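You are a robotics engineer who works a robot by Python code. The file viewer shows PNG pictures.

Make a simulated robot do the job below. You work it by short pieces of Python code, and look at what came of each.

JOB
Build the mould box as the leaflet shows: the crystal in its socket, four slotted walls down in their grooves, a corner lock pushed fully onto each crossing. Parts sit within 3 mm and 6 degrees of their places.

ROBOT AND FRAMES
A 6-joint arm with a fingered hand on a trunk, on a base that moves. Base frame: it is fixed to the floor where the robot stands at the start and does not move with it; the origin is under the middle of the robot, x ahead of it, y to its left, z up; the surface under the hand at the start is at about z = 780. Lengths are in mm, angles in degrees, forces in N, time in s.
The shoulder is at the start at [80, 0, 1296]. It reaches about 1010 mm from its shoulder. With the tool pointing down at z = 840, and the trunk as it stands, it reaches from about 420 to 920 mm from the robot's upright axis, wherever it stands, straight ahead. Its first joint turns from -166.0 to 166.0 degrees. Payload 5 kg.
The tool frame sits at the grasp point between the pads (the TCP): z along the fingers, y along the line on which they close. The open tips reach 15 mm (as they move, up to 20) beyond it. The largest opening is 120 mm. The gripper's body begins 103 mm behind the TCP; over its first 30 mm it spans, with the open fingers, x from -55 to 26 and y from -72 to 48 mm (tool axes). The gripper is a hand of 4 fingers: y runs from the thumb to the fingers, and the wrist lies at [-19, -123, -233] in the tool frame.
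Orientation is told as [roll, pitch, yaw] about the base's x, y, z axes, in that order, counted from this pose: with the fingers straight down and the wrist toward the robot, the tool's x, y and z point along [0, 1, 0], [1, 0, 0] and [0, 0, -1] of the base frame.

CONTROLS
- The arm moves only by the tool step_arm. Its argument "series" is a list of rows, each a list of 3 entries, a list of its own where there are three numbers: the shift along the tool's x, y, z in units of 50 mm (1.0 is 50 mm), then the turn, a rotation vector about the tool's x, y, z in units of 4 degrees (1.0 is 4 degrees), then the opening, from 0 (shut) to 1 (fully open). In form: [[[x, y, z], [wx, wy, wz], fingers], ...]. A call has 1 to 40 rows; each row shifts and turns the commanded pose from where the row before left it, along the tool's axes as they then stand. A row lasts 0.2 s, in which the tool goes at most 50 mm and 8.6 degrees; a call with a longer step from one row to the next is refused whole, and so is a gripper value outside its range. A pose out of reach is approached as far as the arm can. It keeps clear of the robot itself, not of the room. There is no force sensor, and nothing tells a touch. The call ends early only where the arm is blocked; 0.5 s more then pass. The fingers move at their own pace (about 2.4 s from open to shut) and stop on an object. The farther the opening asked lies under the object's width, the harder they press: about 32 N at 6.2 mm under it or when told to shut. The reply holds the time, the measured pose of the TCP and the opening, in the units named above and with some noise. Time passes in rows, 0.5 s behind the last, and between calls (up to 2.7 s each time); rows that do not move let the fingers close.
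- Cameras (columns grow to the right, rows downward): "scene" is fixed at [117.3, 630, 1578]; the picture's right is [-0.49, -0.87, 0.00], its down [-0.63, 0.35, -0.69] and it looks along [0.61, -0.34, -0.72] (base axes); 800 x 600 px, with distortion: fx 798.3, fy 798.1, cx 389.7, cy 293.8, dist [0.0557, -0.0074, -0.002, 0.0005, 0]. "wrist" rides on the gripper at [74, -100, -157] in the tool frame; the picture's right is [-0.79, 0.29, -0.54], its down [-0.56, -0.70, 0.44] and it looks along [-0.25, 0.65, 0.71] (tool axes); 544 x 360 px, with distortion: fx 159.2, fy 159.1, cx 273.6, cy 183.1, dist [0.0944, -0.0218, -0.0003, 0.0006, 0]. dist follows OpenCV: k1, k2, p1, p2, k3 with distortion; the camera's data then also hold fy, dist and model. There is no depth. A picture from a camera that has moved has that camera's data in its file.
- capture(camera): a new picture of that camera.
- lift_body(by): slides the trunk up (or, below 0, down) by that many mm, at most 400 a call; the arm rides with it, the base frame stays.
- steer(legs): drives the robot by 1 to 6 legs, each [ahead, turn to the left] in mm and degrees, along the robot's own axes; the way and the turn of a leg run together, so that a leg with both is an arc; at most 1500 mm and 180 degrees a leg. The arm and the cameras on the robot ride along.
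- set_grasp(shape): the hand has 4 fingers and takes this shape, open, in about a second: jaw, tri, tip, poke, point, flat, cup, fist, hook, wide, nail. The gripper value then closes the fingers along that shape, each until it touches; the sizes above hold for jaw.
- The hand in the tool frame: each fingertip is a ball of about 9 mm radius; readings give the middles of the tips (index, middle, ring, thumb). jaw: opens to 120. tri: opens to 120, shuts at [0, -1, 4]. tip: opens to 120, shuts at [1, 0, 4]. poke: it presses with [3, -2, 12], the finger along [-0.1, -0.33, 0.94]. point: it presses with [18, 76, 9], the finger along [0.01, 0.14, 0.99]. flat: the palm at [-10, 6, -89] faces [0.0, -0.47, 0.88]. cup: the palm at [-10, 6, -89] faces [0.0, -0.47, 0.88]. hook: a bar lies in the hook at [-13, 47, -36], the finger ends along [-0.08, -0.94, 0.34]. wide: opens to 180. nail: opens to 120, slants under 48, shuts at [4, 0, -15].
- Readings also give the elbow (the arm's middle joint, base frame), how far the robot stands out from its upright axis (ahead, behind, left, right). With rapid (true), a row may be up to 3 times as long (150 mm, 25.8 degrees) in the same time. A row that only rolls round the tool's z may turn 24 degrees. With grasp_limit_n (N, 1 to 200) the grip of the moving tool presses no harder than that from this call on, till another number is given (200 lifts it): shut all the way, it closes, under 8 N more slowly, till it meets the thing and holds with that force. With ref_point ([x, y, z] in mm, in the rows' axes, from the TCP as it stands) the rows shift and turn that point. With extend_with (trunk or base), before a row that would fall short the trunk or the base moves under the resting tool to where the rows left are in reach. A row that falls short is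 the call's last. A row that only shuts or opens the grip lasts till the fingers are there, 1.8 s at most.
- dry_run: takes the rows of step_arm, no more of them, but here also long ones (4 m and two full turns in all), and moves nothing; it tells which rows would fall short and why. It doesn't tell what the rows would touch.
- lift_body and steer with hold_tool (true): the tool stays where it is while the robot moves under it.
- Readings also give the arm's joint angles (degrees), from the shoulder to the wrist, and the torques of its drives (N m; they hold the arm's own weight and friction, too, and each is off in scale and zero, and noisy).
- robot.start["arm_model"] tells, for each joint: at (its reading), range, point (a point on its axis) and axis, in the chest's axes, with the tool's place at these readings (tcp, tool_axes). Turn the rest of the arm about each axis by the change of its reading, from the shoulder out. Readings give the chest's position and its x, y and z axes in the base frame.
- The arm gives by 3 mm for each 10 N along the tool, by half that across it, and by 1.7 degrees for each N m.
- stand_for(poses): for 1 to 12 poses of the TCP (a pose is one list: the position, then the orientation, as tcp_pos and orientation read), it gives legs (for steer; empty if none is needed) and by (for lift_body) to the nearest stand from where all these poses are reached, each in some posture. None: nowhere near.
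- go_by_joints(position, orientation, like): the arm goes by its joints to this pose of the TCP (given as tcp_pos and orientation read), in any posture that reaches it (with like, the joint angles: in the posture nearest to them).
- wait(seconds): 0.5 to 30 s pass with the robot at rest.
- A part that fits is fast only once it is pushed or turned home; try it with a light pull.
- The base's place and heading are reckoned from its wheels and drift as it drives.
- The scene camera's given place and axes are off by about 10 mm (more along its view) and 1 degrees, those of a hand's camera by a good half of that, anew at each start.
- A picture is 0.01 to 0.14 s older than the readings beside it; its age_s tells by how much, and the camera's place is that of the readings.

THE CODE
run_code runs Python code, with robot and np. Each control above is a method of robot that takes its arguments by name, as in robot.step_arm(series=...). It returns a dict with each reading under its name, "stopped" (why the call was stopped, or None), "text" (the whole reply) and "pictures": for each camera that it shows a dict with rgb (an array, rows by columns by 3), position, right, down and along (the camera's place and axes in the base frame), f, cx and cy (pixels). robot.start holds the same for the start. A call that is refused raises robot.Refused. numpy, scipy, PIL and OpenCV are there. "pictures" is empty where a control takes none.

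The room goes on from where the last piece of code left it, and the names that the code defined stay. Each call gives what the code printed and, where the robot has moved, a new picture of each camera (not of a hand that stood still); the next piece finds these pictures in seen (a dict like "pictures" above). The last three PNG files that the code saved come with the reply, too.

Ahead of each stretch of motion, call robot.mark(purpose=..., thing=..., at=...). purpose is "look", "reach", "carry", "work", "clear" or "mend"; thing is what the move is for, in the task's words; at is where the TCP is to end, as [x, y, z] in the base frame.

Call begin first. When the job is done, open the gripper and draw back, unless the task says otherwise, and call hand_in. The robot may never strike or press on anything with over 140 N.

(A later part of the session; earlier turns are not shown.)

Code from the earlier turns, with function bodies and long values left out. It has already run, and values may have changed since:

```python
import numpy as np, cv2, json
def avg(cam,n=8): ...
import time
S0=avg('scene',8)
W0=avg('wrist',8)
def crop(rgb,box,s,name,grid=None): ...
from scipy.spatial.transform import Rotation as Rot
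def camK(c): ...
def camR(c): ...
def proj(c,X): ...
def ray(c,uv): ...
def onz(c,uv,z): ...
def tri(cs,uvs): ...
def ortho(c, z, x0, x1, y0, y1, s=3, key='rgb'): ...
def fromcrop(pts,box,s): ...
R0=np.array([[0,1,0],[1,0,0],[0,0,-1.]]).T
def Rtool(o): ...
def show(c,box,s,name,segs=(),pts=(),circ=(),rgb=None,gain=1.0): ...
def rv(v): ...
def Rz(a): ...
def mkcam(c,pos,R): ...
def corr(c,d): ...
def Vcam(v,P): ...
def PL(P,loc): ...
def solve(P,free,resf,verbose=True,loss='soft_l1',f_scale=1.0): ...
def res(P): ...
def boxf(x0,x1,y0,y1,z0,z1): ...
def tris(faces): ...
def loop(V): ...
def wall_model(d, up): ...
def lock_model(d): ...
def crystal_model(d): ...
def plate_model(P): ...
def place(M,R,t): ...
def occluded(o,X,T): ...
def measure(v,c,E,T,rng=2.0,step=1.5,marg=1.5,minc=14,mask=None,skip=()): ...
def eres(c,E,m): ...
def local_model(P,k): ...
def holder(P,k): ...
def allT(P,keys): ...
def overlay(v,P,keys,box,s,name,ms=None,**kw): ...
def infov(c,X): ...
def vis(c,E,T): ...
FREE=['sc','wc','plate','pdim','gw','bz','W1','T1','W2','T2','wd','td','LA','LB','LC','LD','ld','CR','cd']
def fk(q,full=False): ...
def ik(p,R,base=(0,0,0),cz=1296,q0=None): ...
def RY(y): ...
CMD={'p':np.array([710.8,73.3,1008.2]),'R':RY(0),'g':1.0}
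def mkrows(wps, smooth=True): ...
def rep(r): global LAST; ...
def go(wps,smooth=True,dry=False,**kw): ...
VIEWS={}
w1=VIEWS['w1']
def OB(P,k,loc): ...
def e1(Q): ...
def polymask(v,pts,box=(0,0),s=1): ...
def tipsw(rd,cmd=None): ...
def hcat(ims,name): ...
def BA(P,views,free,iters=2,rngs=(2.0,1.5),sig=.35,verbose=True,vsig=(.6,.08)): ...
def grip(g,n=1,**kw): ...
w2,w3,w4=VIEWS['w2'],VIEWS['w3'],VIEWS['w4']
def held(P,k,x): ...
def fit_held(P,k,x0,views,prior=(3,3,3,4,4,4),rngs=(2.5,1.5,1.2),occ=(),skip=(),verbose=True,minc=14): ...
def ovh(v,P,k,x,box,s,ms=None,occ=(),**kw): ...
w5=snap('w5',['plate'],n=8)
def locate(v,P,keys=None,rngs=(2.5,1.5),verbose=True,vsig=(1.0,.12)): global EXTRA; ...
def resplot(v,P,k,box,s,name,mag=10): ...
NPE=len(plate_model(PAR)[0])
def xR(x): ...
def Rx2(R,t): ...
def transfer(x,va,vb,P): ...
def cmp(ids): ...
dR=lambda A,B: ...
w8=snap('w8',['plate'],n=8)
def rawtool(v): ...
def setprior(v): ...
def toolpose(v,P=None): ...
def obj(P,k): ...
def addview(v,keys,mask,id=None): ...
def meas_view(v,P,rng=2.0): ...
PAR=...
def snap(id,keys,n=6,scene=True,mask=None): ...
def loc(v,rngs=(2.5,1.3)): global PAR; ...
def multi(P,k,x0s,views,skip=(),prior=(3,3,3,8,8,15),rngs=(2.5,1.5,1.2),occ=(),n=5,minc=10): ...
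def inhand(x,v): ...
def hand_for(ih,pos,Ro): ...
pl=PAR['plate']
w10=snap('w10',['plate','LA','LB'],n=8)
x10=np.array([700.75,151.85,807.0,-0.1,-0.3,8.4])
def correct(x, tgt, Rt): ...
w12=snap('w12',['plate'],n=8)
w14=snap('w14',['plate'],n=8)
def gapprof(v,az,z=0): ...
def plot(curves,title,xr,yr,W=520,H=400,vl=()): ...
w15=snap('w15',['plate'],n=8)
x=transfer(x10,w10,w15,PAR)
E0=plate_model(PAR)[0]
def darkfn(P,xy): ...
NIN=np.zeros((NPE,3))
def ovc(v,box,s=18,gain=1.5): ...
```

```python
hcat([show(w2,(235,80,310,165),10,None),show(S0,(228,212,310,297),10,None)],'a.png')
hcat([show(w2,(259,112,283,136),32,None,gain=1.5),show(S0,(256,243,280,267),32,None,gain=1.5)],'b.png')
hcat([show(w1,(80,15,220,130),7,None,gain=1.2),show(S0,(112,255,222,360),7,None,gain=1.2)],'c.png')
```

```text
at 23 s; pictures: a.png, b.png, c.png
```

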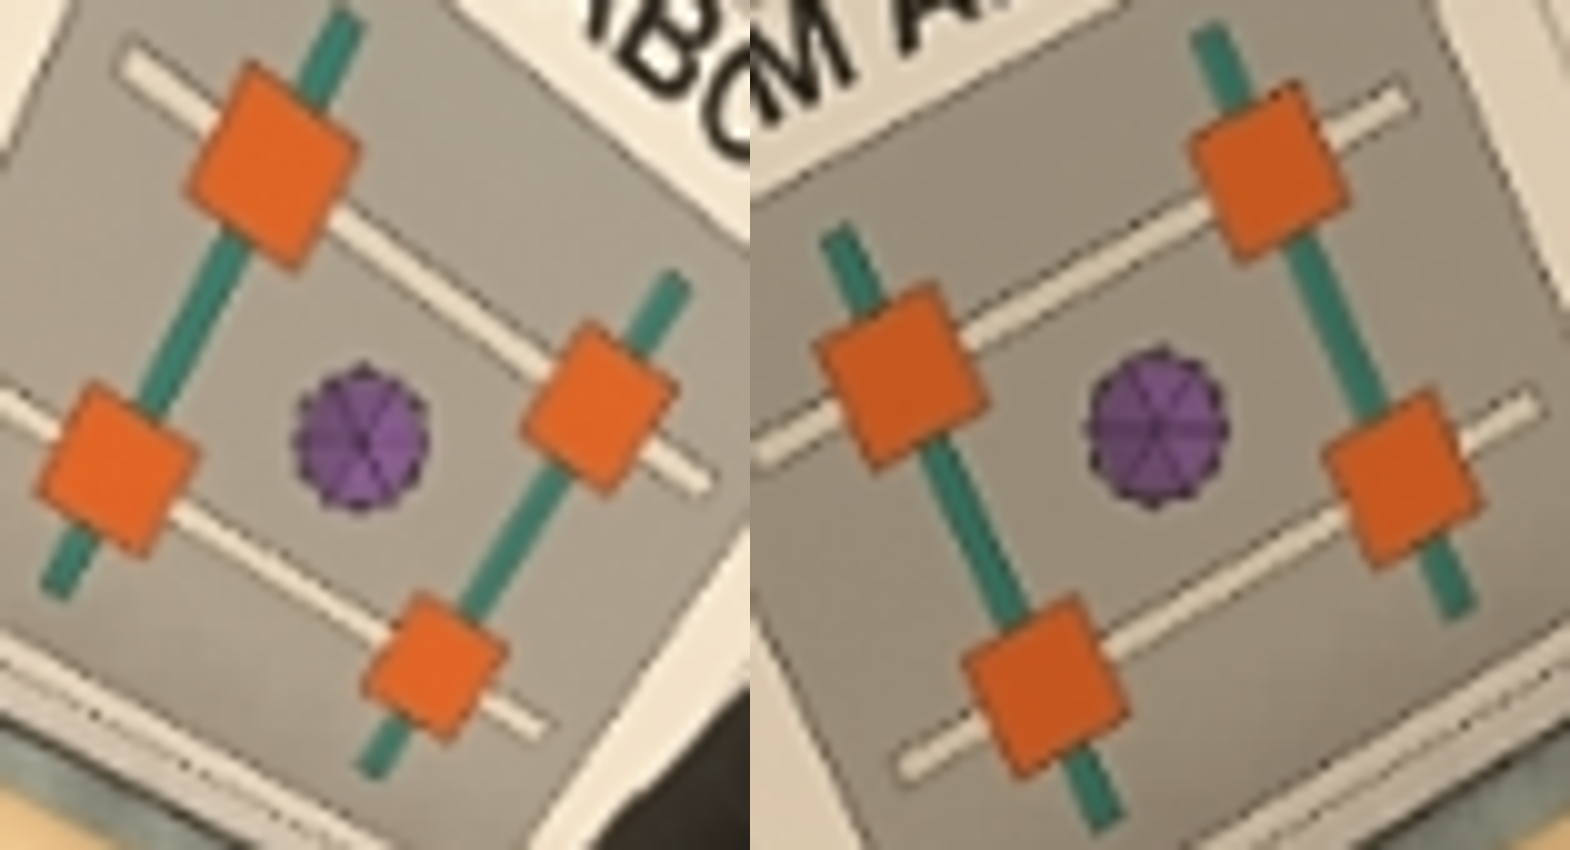

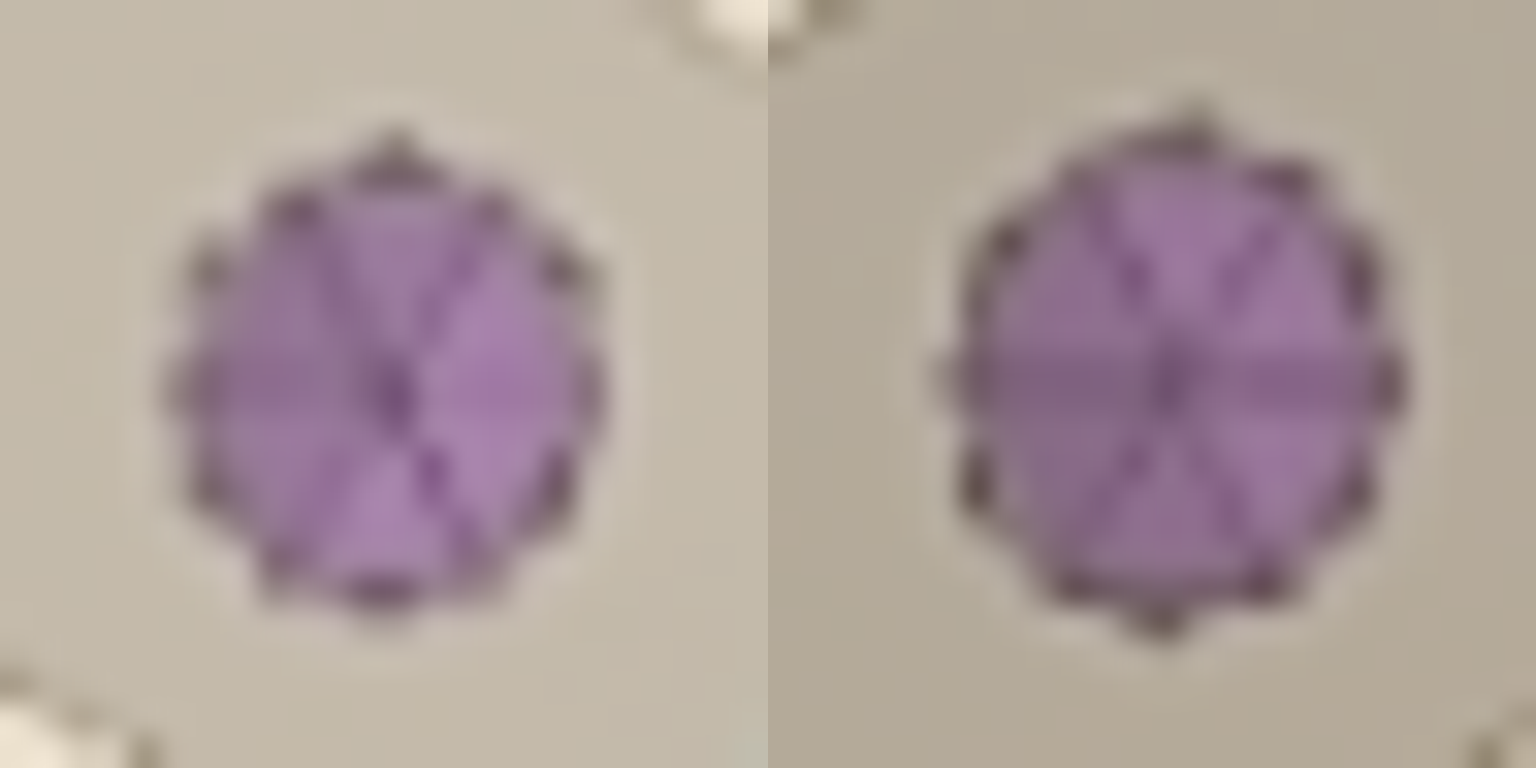

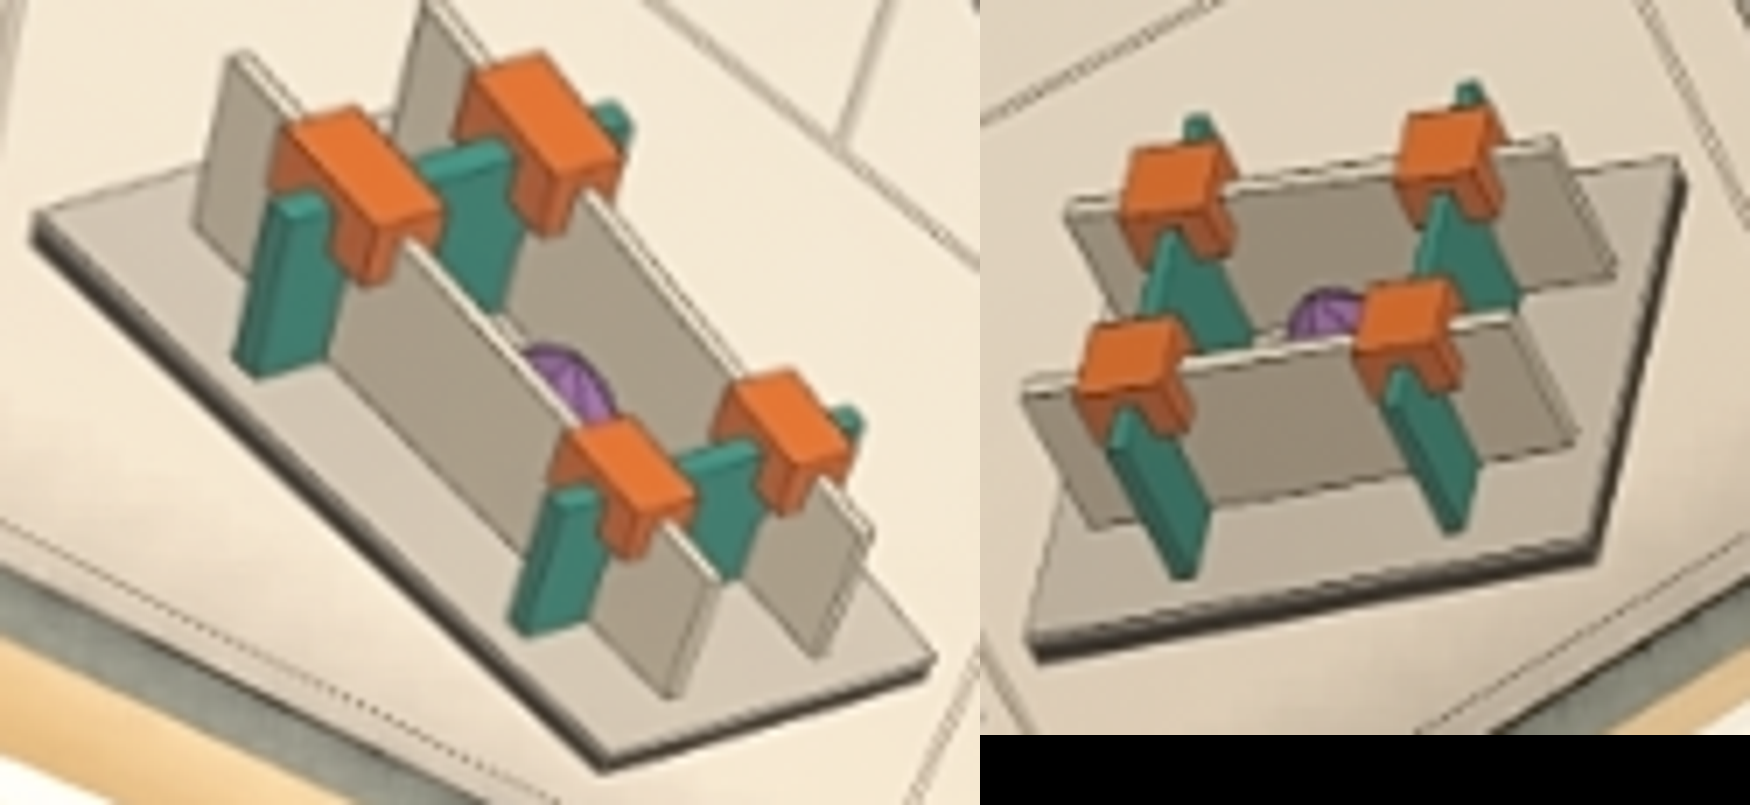

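```python
x12=transfer(x10,w10,w12,PAR); ih=inhand(x12,w12)
p,R=hand_for(ih,pl[:3]+[-0.1,0.0,2.0],Rz(pl[3]-30)); print(p,Rot.from_matrix(R@R0.T).as_euler('xyz',degrees=True))
robot.mark(purpose='mend',thing='crystal',at=(p-[0,0,8]).round(1).tolist())
r=go([(CMD['p']+[0.5,0,4.5],None,None,1),(p+[0,0,1],R,None,4),(p,None,None,1)])
w16=snap('w16',['plate','LA','LB'],n=8); loc(w16)
x=transfer(x10,w10,w16,PAR); print(x,pl, x[:3]-pl[:3])
hcat([ovh(w16,PAR,'CR',x,(245,190,295,240),16,gain=1.5),ovh(w16['S'],PAR,'CR',x,(452,252,502,302),16,gain=1.5)],'a.png')
hcat([show(w16,(245,190,295,240),16,None,gain=1.5),show(w16['S'],(452,252,502,302),16,None,gain=1.5)],'b.png')
```

```text
[706.86 150.23 829.08] [ 4.62 -0.65 51.47]
t 24.9 stopped None tcp [706.8, 150.1, 829.0] [4.7, -0.8, 51.7] err [-0.06 -0.13 -0.08] [ 0.17 -0.03  0.23] width 22.3
   tips [[2.3, 19.2, 4.8], [-11.5, -2.7, -70.1], [-33.2, -5.6, -78.2], [0.4, -22.5, 2.6]] q [-2.8, 32.1, 0.0, 79.2, 30.4, -87.5, -42.2] tau [0.56, 25.08, 2.41, 7.49, 0.99, 0.76, -0.06] chest [0.1, -0.1, 1295.9]
w16 [-0.26 -0.08  0.34  0.05 -0.06  0.04] +- [0.18 0.2  0.11 0.05 0.04 0.03]
rms 0.286155243314372 777
w16 {'plate': (584, 0.18), 'LA': (83, 0.31), 'LB': (104, 0.22)}
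tool-cmd [0.17 0.82 0.87] [ 0.15 -0.05  0.21]
[702.36 152.38 806.34   0.15   0.   -19.31] [702.27 151.51 803.47  10.48] [0.08 0.86 2.87]
at 25 s; pictures: scene, wrist, a.png, b.png
```

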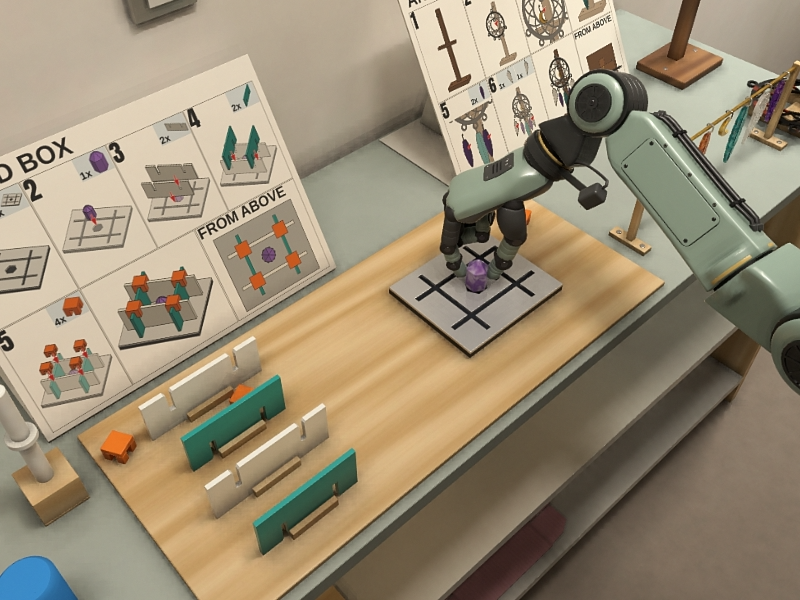

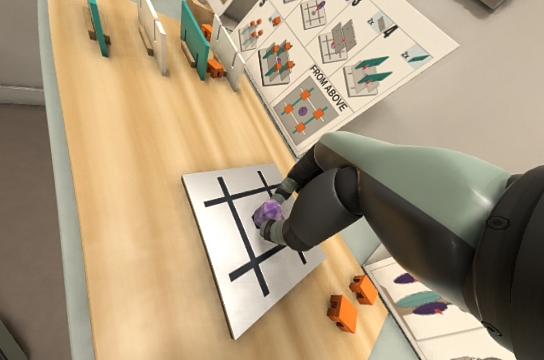

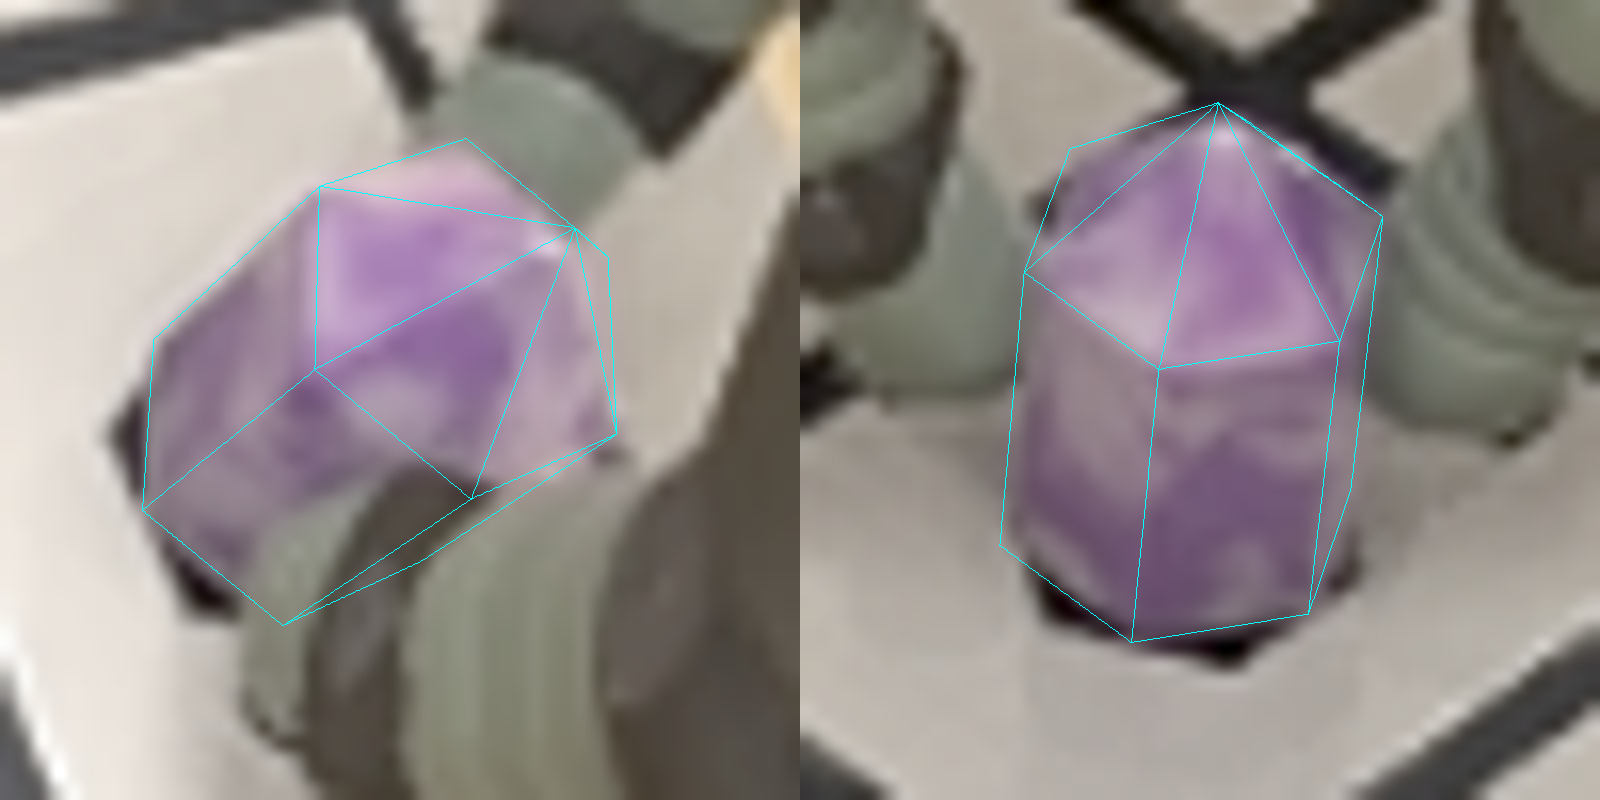

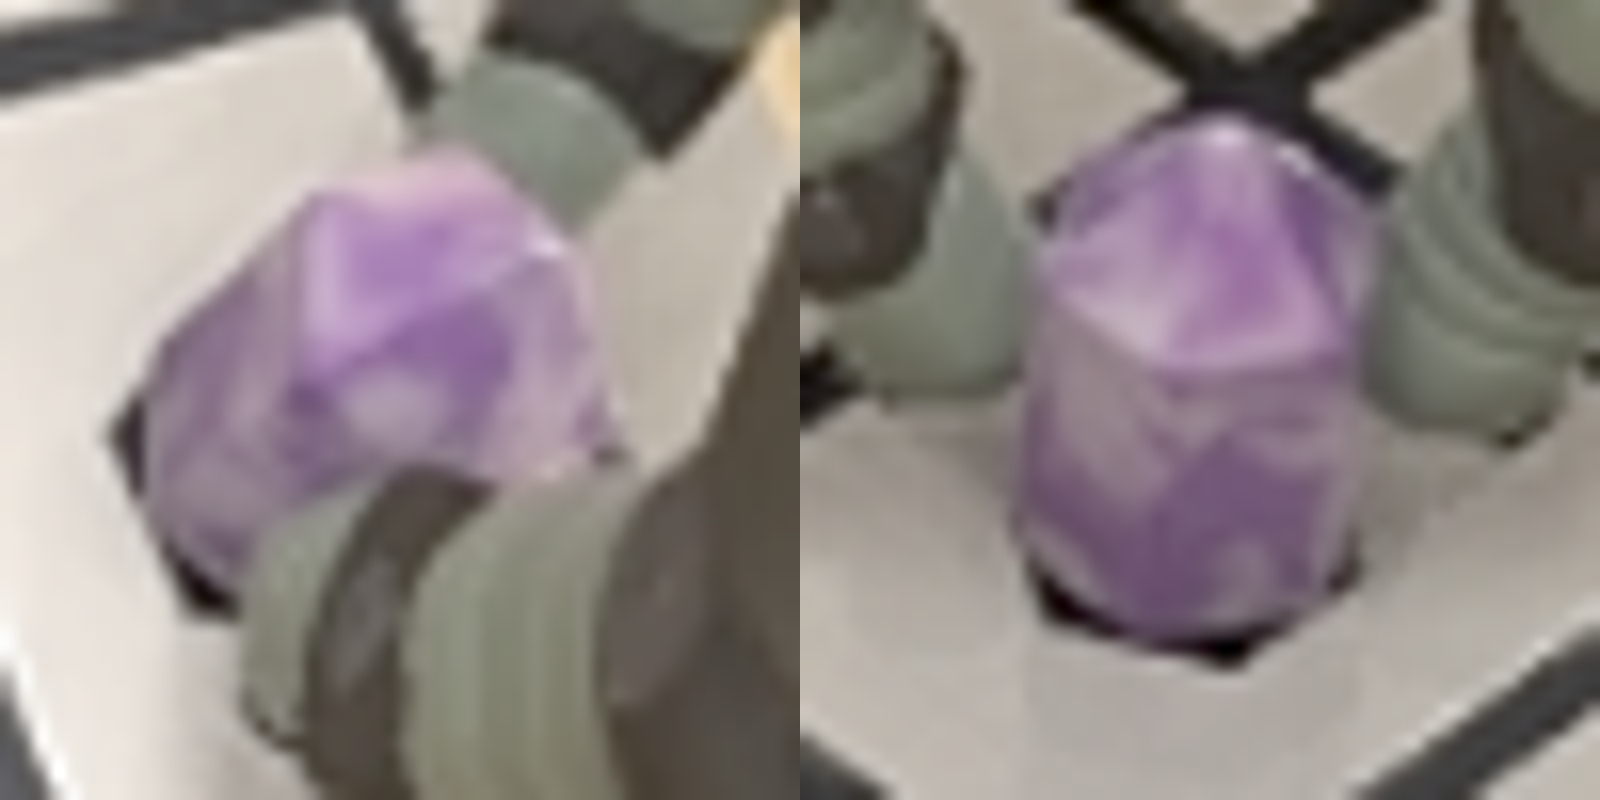

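```python
x0=x.copy()
mw16=polymask(w16,[[225,600],[275,495],[400,450],[500,465],[600,470],[800,400],[800,800],[225,800]],(245,190),16)
for skip in ([],list(range(6)),list(range(18,24))):
    xa=multi(PAR,'CR',[x0+d for d in ([0,0,0,0,0,0],[0,-.7,0,0,0,1],[-.5,-.8,-.5,0,1,2],[-.5,-.5,0,-1,0,3])],[(w16,mw16),(w16['S'],None)],skip=skip,rngs=(1.3,1.0,1.0),prior=(2,2,2,3,3,4),n=3); print()
xa,ms=fit_held(PAR,'CR',xa,[(w16,mw16),(w16['S'],None)],skip=skip,rngs=(1.0,),prior=(2,2,2,3,3,4),minc=10)
hcat([ovh(w16,PAR,'CR',xa,(245,190,295,240),16,ms[0],gain=1.5),ovh(w16['S'],PAR,'CR',xa,(452,252,502,302),16,ms[1],gain=1.5)],'a.png')
print(pl)
```

```text
(219.3, array([701.89, 151.68, 806.21,  -0.08,  -0.77, -19.33]))
(219.2, array([701.9 , 151.68, 806.19,  -0.02,  -0.73, -19.47]))
(218.8, array([701.96, 151.72, 806.18,   0.09,  -0.75, -19.82]))

(194.7, array([701.91, 151.65, 806.23,  -0.1 ,  -0.82, -19.47]))
(190.6, array([702.  , 151.82, 806.16,   0.27,  -0.69, -20.06]))
(185.3, array([701.71, 151.61, 806.16,  -0.28,  -0.47, -19.36]))

(135.5, array([701.98, 151.83, 806.14,   0.19,  -0.72, -18.41]))
(135.1, array([701.93, 151.74, 806.15,   0.03,  -0.71, -19.03]))
(124.4, array([701.78, 151.89, 805.9 ,   0.03,  -0.16, -17.84]))

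x [701.94 151.78 806.12   0.1   -0.69 -18.52] +- [0.21 0.22 0.22 0.46 0.46 0.74]
rms 0.546745064927364 191
[(79, 0.34), (106, 0.45)]
[702.27 151.51 803.47  10.48]
at 25 s; pictures: a.png
```

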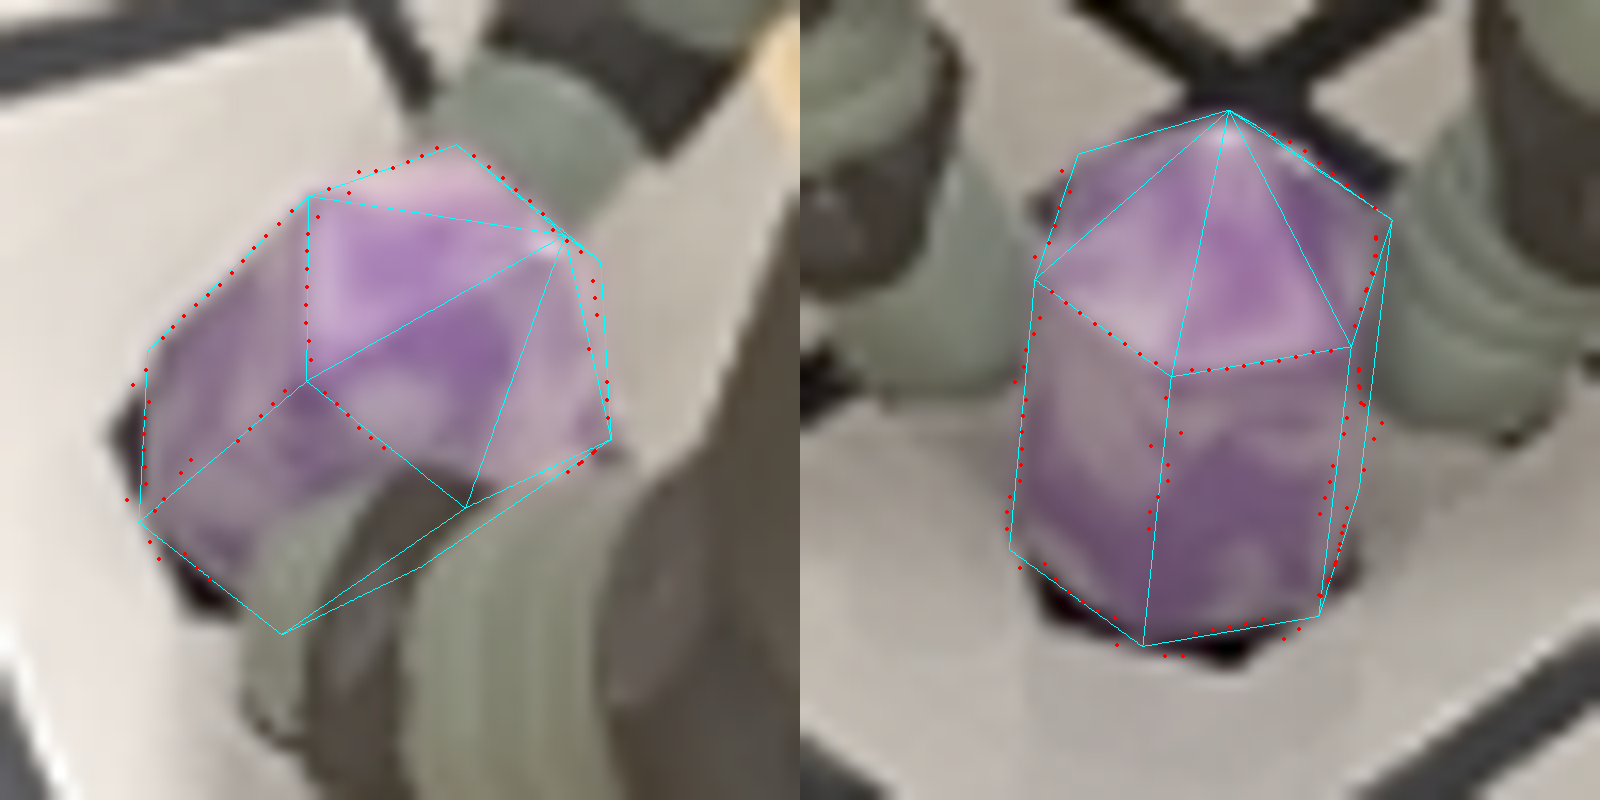

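```python
x16=np.array([701.95,151.72,806.17,0,-0.75,-19.2])
r=go([(CMD['p']+[0.15,-0.1,-5.0],None,None,3)])
w17=snap('w17',['plate','LA','LB'],n=8); loc(w17)
x=transfer(x16,w16,w17,PAR); print(x,pl, x[:3]-pl[:3])
hcat([ovh(w17,PAR,'CR',x,(245,190,295,240),16,gain=1.5),ovh(w17['S'],PAR,'CR',x,(452,252,502,302),16,gain=1.5)],'a.png')
```

```text
t 26.1 stopped None tcp [707.7, 150.9, 823.7] [4.7, -0.8, 51.8] err [ 0.69  0.77 -0.38] [ 0.17 -0.03  0.33] width 23.8
   tips [[1.4, 18.3, 4.7], [-11.5, -2.7, -70.1], [-33.2, -5.6, -78.2], [0.3, -21.5, 3.4]] q [-2.7, 31.9, 0.0, 78.6, 30.4, -86.9, -42.7] tau [0.42, 24.54, 2.15, 7.4, 0.95, 0.74, -0.07] chest [0.3, -0.1, 1295.9]
w17 [-0.26 -0.07  0.09  0.02 -0.07  0.02] +- [0.18 0.2  0.11 0.05 0.04 0.03]
rms 0.284815714226097 789
w17 {'plate': (589, 0.18), 'LA': (86, 0.23), 'LB': (108, 0.25)}
tool-cmd [-0.01  0.53  0.3 ] [ 0.21 -0.06  0.31]
[701.93 151.35 800.6    0.06  -0.74 -19.11] [702.27 151.51 803.47  10.48] [-0.34 -0.16 -2.87]
at 26 s; pictures: scene, wrist, a.png
```

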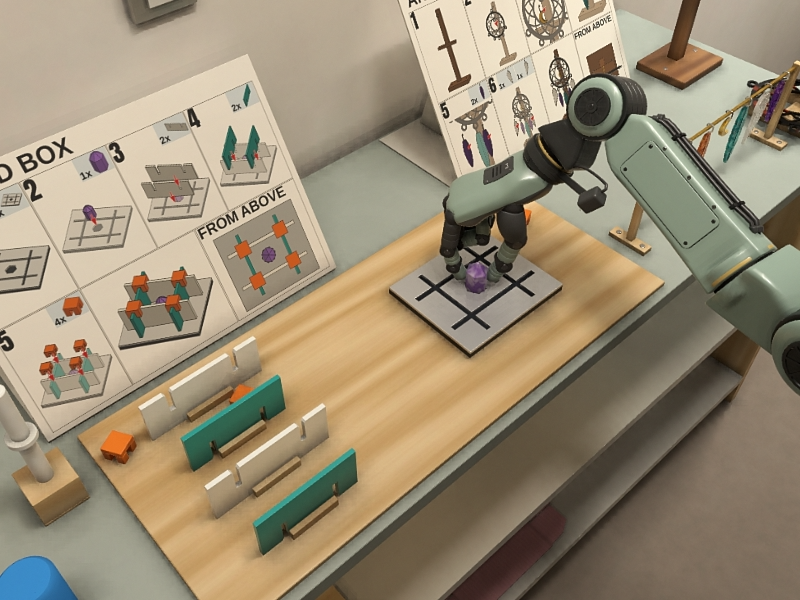

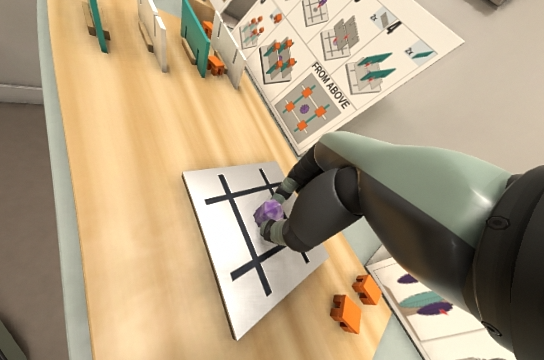

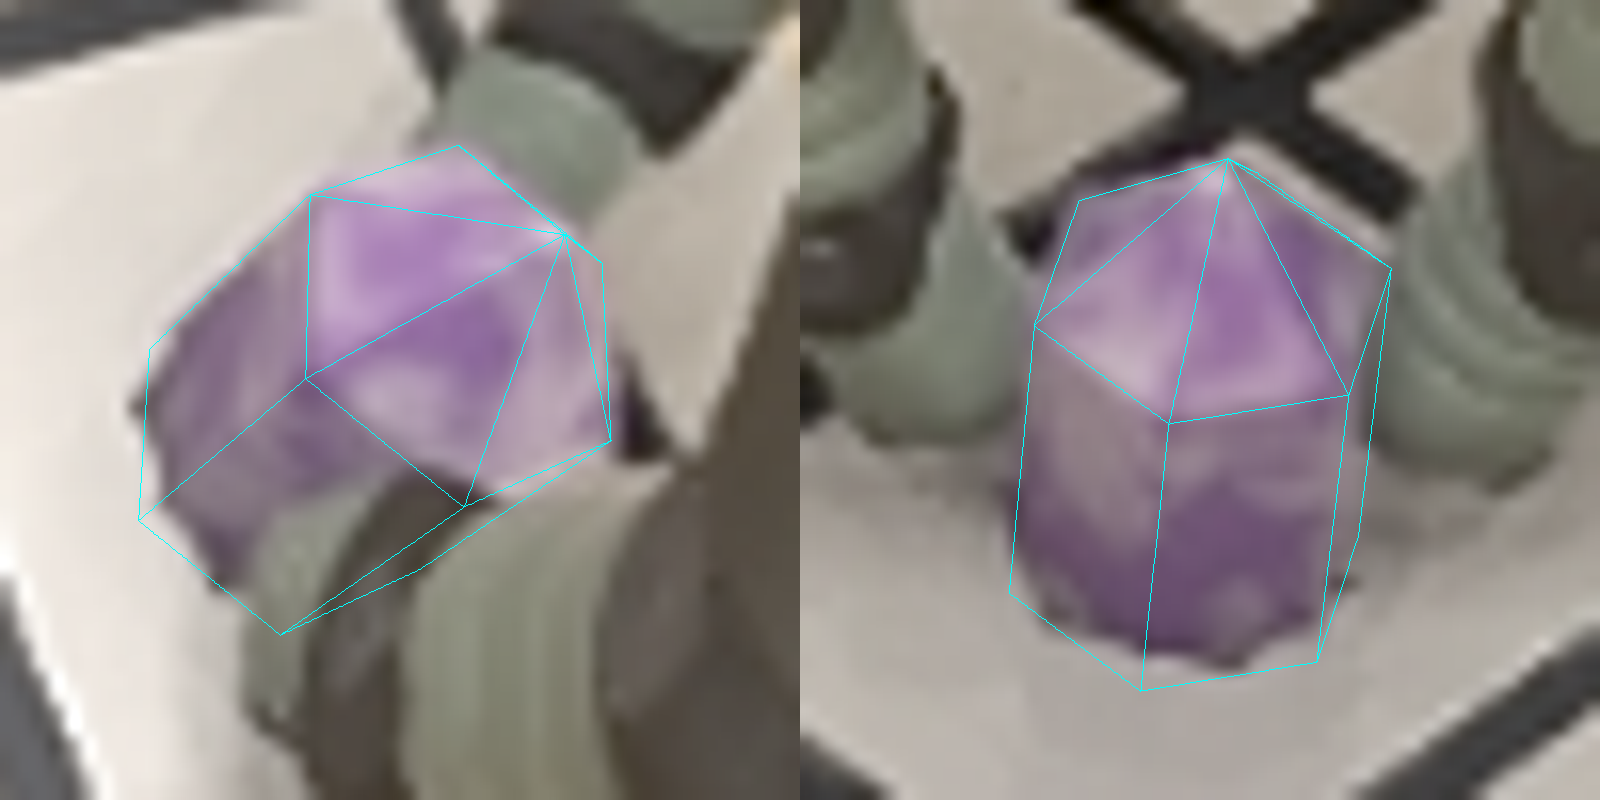

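```python
robot.mark(purpose='work',thing='crystal',at=(CMD['p']-[0,0,4]).round(1).tolist())
r=go([(CMD['p']+[0,0,-5.0],None,None,3)])
w18=snap('w18',['plate','LA','LB'],n=8); loc(w18)
x=transfer(x16,w16,w18,PAR); print(x,pl, x[:3]-pl[:3])
hcat([ovh(w18,PAR,'CR',x,(245,190,295,240),16,gain=1.5),ovh(w18['S'],PAR,'CR',x,(452,252,502,302),16,gain=1.5)],'a.png')
```

```text
t 27.3 stopped None tcp [707.2, 150.1, 823.9] [4.7, -1.0, 51.8] err [ 0.19 -0.03  4.82] [ 0.33 -0.16  0.33] width 22.5
   tips [[1.6, 18.3, 5.1], [-11.0, -3.2, -68.7], [-33.2, -5.6, -78.2], [1.0, -22.0, 2.7]] q [-2.7, 31.8, 0.0, 78.3, 30.5, -86.4, -42.9] tau [-0.48, 19.47, 2.29, 4.2, 0.41, 0.34, 0.01] chest [-1.1, -0.3, 1294.6]
w18 [ 0.45 -0.23 -0.11  0.07 -0.06 -0.02] +- [0.18 0.2  0.11 0.05 0.04 0.03]
rms 0.2946015902824835 791
w18 {'plate': (590, 0.18), 'LA': (87, 0.35), 'LB': (108, 0.26)}
tool-cmd [0.33 0.39 4.13] [ 0.26 -0.32  0.24]
[702.37 151.24 799.4    0.2   -0.97 -19.17] [702.27 151.51 803.47  10.48] [ 0.1  -0.28 -4.07]
at 27 s; pictures: scene, wrist, a.png
```

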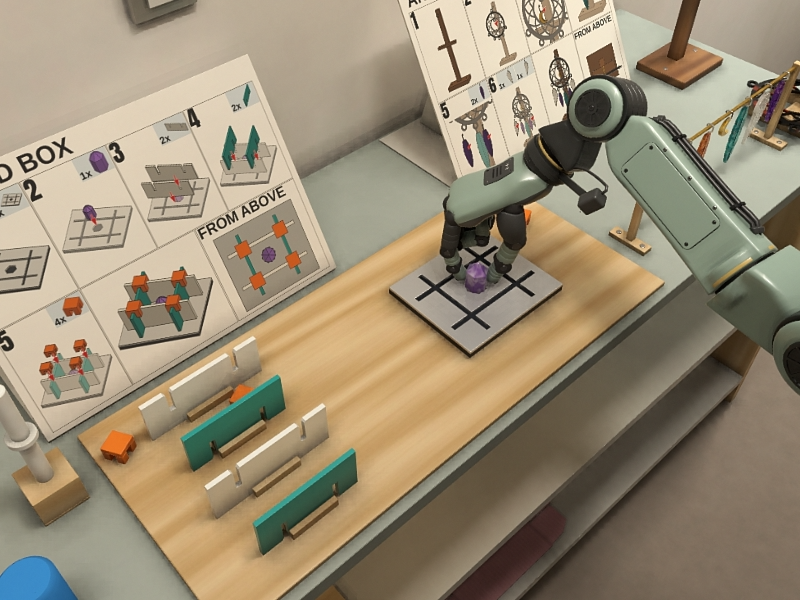

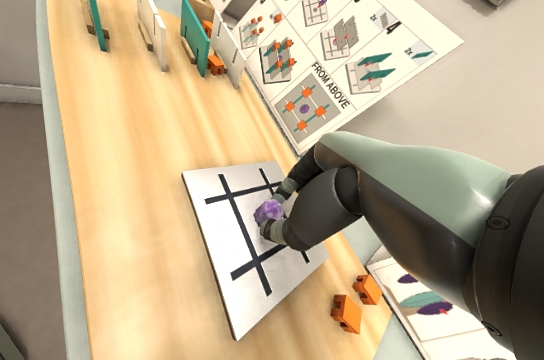

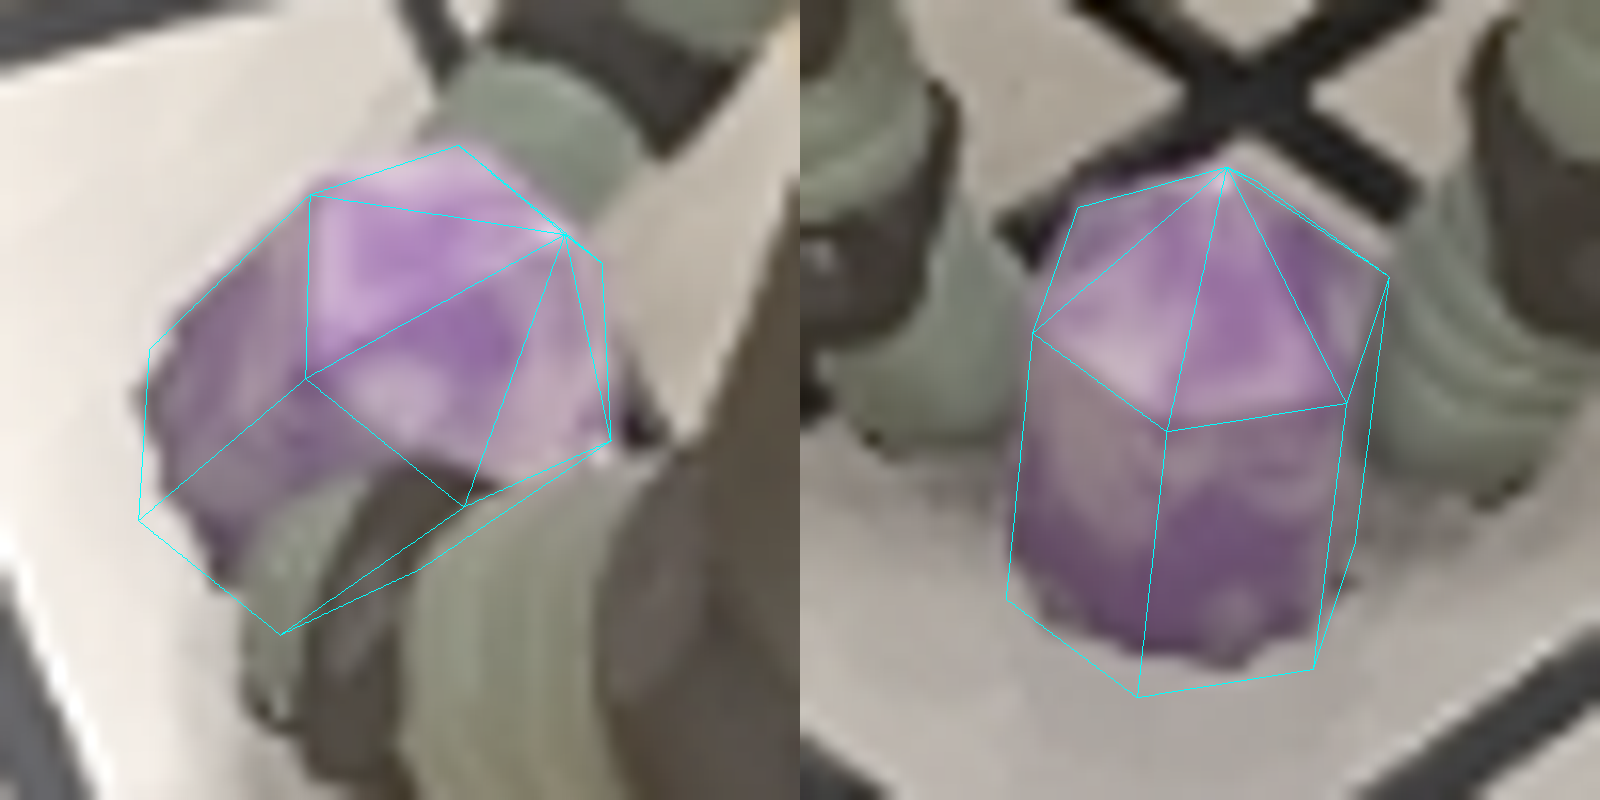

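```python
robot.mark(purpose='clear',thing='crystal',at=[706,165,885])
p=CMD['p'].copy()
r=go([(p+[0,0,4],None,0.3,1),(p+[0,0,4.3],None,0.36,2),(p+[0,0,35],None,0.45,2),([706,165,888],Rtool([0,0,40]),0.6,2)])
r=robot.set_grasp(shape='tri'); CMD['g']=1.0; rep(r)
W1=PAR['W1']; zg=PAR['bz'][0]+PAR['wd'][1]-11+4
robot.mark(purpose='reach',thing='white wall',at=[round(W1[0],1),round(W1[1],1),round(zg,1)])
wp=[([712,340,900],RY(20),0.55,5),([W1[0]-1,W1[1]-15,890],RY(W1[2]),0.32,4.5),([W1[0],W1[1],874],None,0.3,1.5)]
go(wp,dry=True); r=go(wp)
```

```text
t 30.0 stopped None tcp [706.6, 165.5, 889.3] [0.2, -0.1, 39.9] err [0.6 0.5 1.3] [ 0.22  0.05 -0.1 ] width 70.9
   tips [[-0.1, 45.5, 4.4], [-12.1, -3.7, -56.2], [-33.1, -8.3, -65.7], [0.2, -46.3, 3.9]] q [-7.4, 31.2, 0.0, 92.1, 19.1, -90.6, -26.6] tau [0.28, 24.05, 2.02, 6.92, 0.43, 0.92, 0.07] chest [0.8, -0.7, 1296.8]
t 30.9 stopped None tcp [706.7, 165.3, 889.0] [0.2, -0.2, 39.9] err [0.7 0.3 1. ] [ 0.28 -0.02 -0.1 ] width 112.1
   tips [[12.7, 68.9, 4.0], [-12.1, 61.1, 5.2], [-33.1, -8.3, -65.7], [0.1, -69.6, 2.2]] q [-7.3, 31.2, 0.0, 92.0, 19.2, -90.6, -26.7] tau [-0.27, 24.35, 1.9, 7.27, 0.65, 1.12, 0.0] chest [0.6, -0.5, 1296.8]
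12 every row is in reach
fingertips at the last pose, as now bent (base frame): [[786.0, 547.0, 870.0], [786.0, 523.0, 869.0], [718.0, 489.0, 940.0], [651.0, 510.0, 872.0]]
t 33.9 stopped None tcp [720.2, 521.9, 874.0] [0.2, 0.0, 10.4] err [ 0.15 -0.56  0.  ] [ 0.2   0.04 -0.19] width 35.0
   tips [[10.2, 26.4, 5.1], [-11.0, 25.7, 3.9], [-32.5, -7.5, -65.4], [-0.3, -28.4, 4.1]] q [-42.6, 59.2, 0.0, 35.2, -20.8, -63.5, 36.4] tau [-0.02, 32.24, 2.4, 6.97, -0.7, 0.92, 0.07] chest [0.5, -0.3, 1296.8]
at 34 s; pictures: scene, wrist
```

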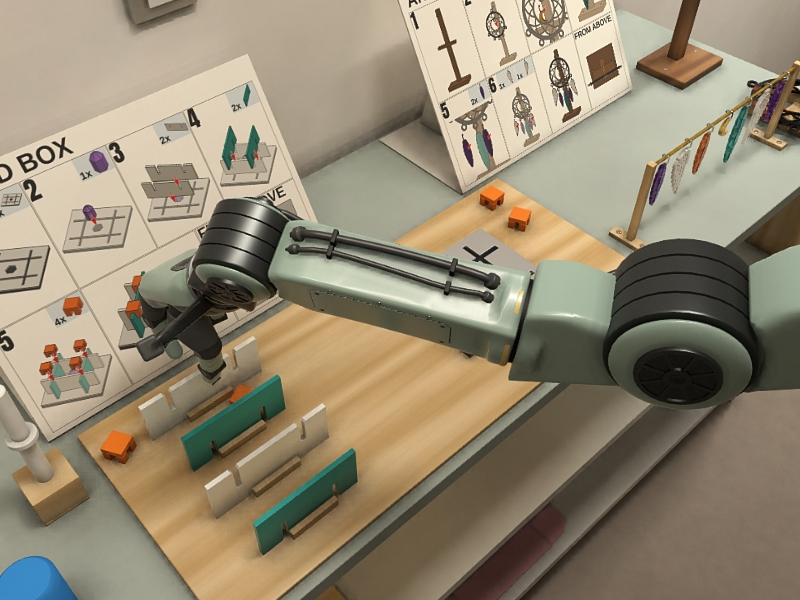

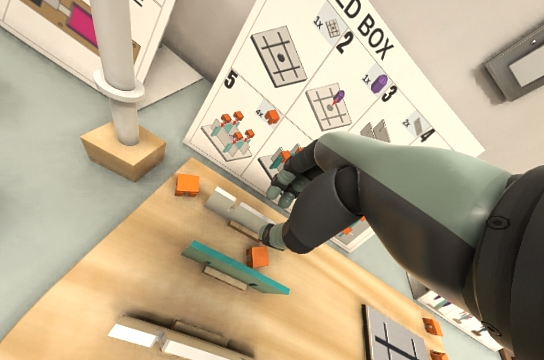

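```python
HT=polymask(w2,[[254,240],[258,222],[262,192],[268,178],[283,165],[318,130],[345,127],[400,140],[470,145],[544,160],[544,360],[500,360],[462,305],[395,262],[362,224],[330,243],[303,260],[280,258],[258,252]])
w19=snap('w19',['plate','W1','T1','W2','LC','LD','LA','LB'],n=8,mask=HT); loc(w19,(3,2,1.3))
for v in (w10,w16): v['keys']=['plate','LA','LB','W1','T1','W2','T2']; v['occ']=v['keys']
ids=['w0','w1','w2','w4','w5','w8','w10','w16','w19']
def meas_view(v,P,rng=2.0):
    c=Vcam(v,P); T=allT(P,v.get('occ',v['keys'])); 
    sk=list(range(NPE-4,NPE))+(list(range(NPE-10,NPE-4)) if v.get('id') not in (None,'w0','w1','w2') else [])+([0,1,2,3] if v.get('id') in (None,'w1','w2','w19') else [])
    v['m']={k:measure(v,c,obj(P,k)[0],T,rng=rng,mask=v.get('mask'),skip=sk if k=='plate' else (range(6) if k=='CX' else ())) for k in v['keys']}
t0=time.time()
PAR=BA(PAR,[S0]+[VIEWS[i] for i in ids],FREE+ids,iters=2,rngs=(2,1.3),vsig=(.4,.06)); print(time.time()-t0)
p,R=toolpose(w19); print(p,dR(R,CMD['R']))
overlay(w19,PAR,w19['keys'],(90,150,330,360),6,'a.png');
```

```text
w19 [ 0.27  1.07  0.33  0.02 -0.13 -0.04] +- [0.16 0.16 0.12 0.04 0.03 0.02]
rms 0.3736940591628289 898
w19 {'plate': (190, 0.36), 'W1': (101, 0.34), 'T1': (222, 0.26), 'W2': (184, 0.3), 'LC': (68, 0.32), 'LD': (48, 0.35), 'LA': (58, 0.37), 'LB': (21, 0.51)}
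tool-cmd [ 0.36 -0.36  0.67] [ 0.04  0.17 -0.14]
sc [-2.32  3.51 24.03 -0.31  1.21  1.89] +- [1.23 1.06 1.27 0.05 0.06 0.06]
wc [-1.42  3.82 -6.72 -0.06  0.78  0.14] +- [0.45 0.51 0.65 0.05 0.04 0.05]
plate [702.2  151.74 803.59  10.4 ] +- [0.34 0.32 0.73 0.07]
pdim [74.8  86.47 32.94 41.93 63.03 75.43] +- [0.1  0.11 0.05 0.06 0.13 0.14]
gw [ 3.44  3.5  15.54 11.  ] +- [0.02 0.03 0.1  0.3 ]
bz [790.19] +- [0.75]
W1 [720.62 523.08  10.52] +- [0.52 0.48 0.09]
T1 [656.88 511.24  10.51] +- [0.52 0.49 0.09]
W2 [592.99 499.19  10.51] +- [0.53 0.51 0.08]
T2 [529.19 487.32  10.58] +- [0.57 0.56 0.1 ]
wd [74.87 59.57  2.99 42.08  3.44 30.32] +- [0.11 0.14 0.02 0.09 0.06 0.24]
td [62.35 59.31  2.97 32.87  3.65 30.11] +- [0.1  0.17 0.03 0.11 0.1  0.51]
LA [838.78  25.13  15.09] +- [0.44 0.37 0.55]
LB [780.43  19.17  34.68] +- [0.41 0.38 0.47]
LC [708.93 631.18  40.98] +- [0.65 0.59 0.65]
LD [693.6  486.84  38.85] +- [0.49 0.46 0.24]
ld [12.67 20.01  3.9  13.  ] +- [0.03 0.13 0.1  1.  ]
CR [746.48 310.24  -1.11] +- [0.4  0.36 0.99]
cd [14.66 31.24 47.38] +- [0.13 0.4  0.67]
w0 [ 0.12 -0.17 -0.33  0.03  0.01  0.01] +- [0.33 0.31 0.29 0.05 0.05 0.04]
w1 [-0.22 -0.57 -0.09 -0.04  0.08 -0.04] +- [0.22 0.22 0.19 0.04 0.04 0.03]
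w2 [ 0.15  0.37 -0.26 -0.01 -0.03 -0.04] +- [0.21 0.22 0.19 0.04 0.04 0.03]
w4 [-0.02 -0.22 -0.11  0.02  0.03  0.01] +- [0.22 0.24 0.2  0.04 0.04 0.03]
w5 [ 0.25 -0.03  0.01  0.01  0.02  0.01] +- [0.22 0.23 0.2  0.04 0.04 0.03]
w8 [ 0.22  0.15  0.17 -0.05  0.02  0.04] +- [0.24 0.23 0.18 0.04 0.04 0.03]
w10 [-0.25  0.2   0.01 -0.02 -0.01 -0.  ] +- [0.28 0.3  0.26 0.04 0.05 0.04]
w16 [-0.22 -0.07  0.31  0.07 -0.04  0.05] +- [0.23 0.24 0.2  0.04 0.04 0.03]
w19 [-0.04  0.35  0.28  0.   -0.08 -0.04] +- [0.3  0.32 0.3  0.04 0.04 0.03]
rms 0.2951916417910006 10793
scene {'plate': (447, 0.07), 'W1': (325, 0.25), 'T1': (289, 0.28), 'W2': (324, 0.21), 'T2': (296, 0.2), 'LA': (69, 0.21), 'LB': (70, 0.36), 'LC': (96, 0.21), 'LD': (27, 0.3), 'CR': (108, 0.42)}
w0 {'plate': (633, 0.13), 'LA': (18, 0.28), 'LB': (24, 0.24), 'CR': (88, 0.41)}
w1 {'plate': (405, 0.23), 'LA': (42, 0.32), 'LB': (55, 0.38), 'CR': (71, 0.46), 'W1': (301, 0.23), 'T1': (221, 0.2), 'W2': (50, 0.35), 'LD': (125, 0.33)}
w2 {'plate': (450, 0.23), 'LB': (66, 0.32), 'W1': (287, 0.25), 'T1': (121, 0.26), 'W2': (28, 0.46), 'LD': (154, 0.29)}
w4 {'plate': (513, 0.14), 'W1': (77, 0.3), 'T1': (50, 0.23), 'LD': (94, 0.31)}
w5 {'plate': (528, 0.14), 'W1': (56, 0.23), 'T1': (37, 0.34), 'LD': (74, 0.29)}
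w8 {'plate': (548, 0.21), 'LA': (63, 0.36), 'LB': (80, 0.26), 'W1': (84, 0.25), 'T1': (37, 0.32), 'W2': (12, 0.33), 'LD': (50, 0.31)}
w10 {'plate': (550, 0.21), 'LA': (40, 0.28), 'LB': (20, 0.37), 'W1': (100, 0.47), 'T1': (102, 0.41), 'W2': (117, 0.47), 'T2': (126, 0.42)}
w16 {'plate': (577, 0.18), 'LA': (82, 0.3), 'LB': (104, 0.22), 'W1': (167, 0.33), 'T1': (159, 0.26), 'W2': (132, 0.32), 'T2': (115, 0.38)}
w19 {'plate': (98, 0.2), 'W1': (103, 0.36), 'T1': (222, 0.26), 'W2': (186, 0.29), 'LC': (68, 0.31), 'LD': (48, 0.34), 'LA': (59, 0.39), 'LB': (21, 0.5)}
34.634976387023926
[720.71 522.64 874.94] [ 0.    0.14 -0.18]
at 34 s; pictures: a.png
```

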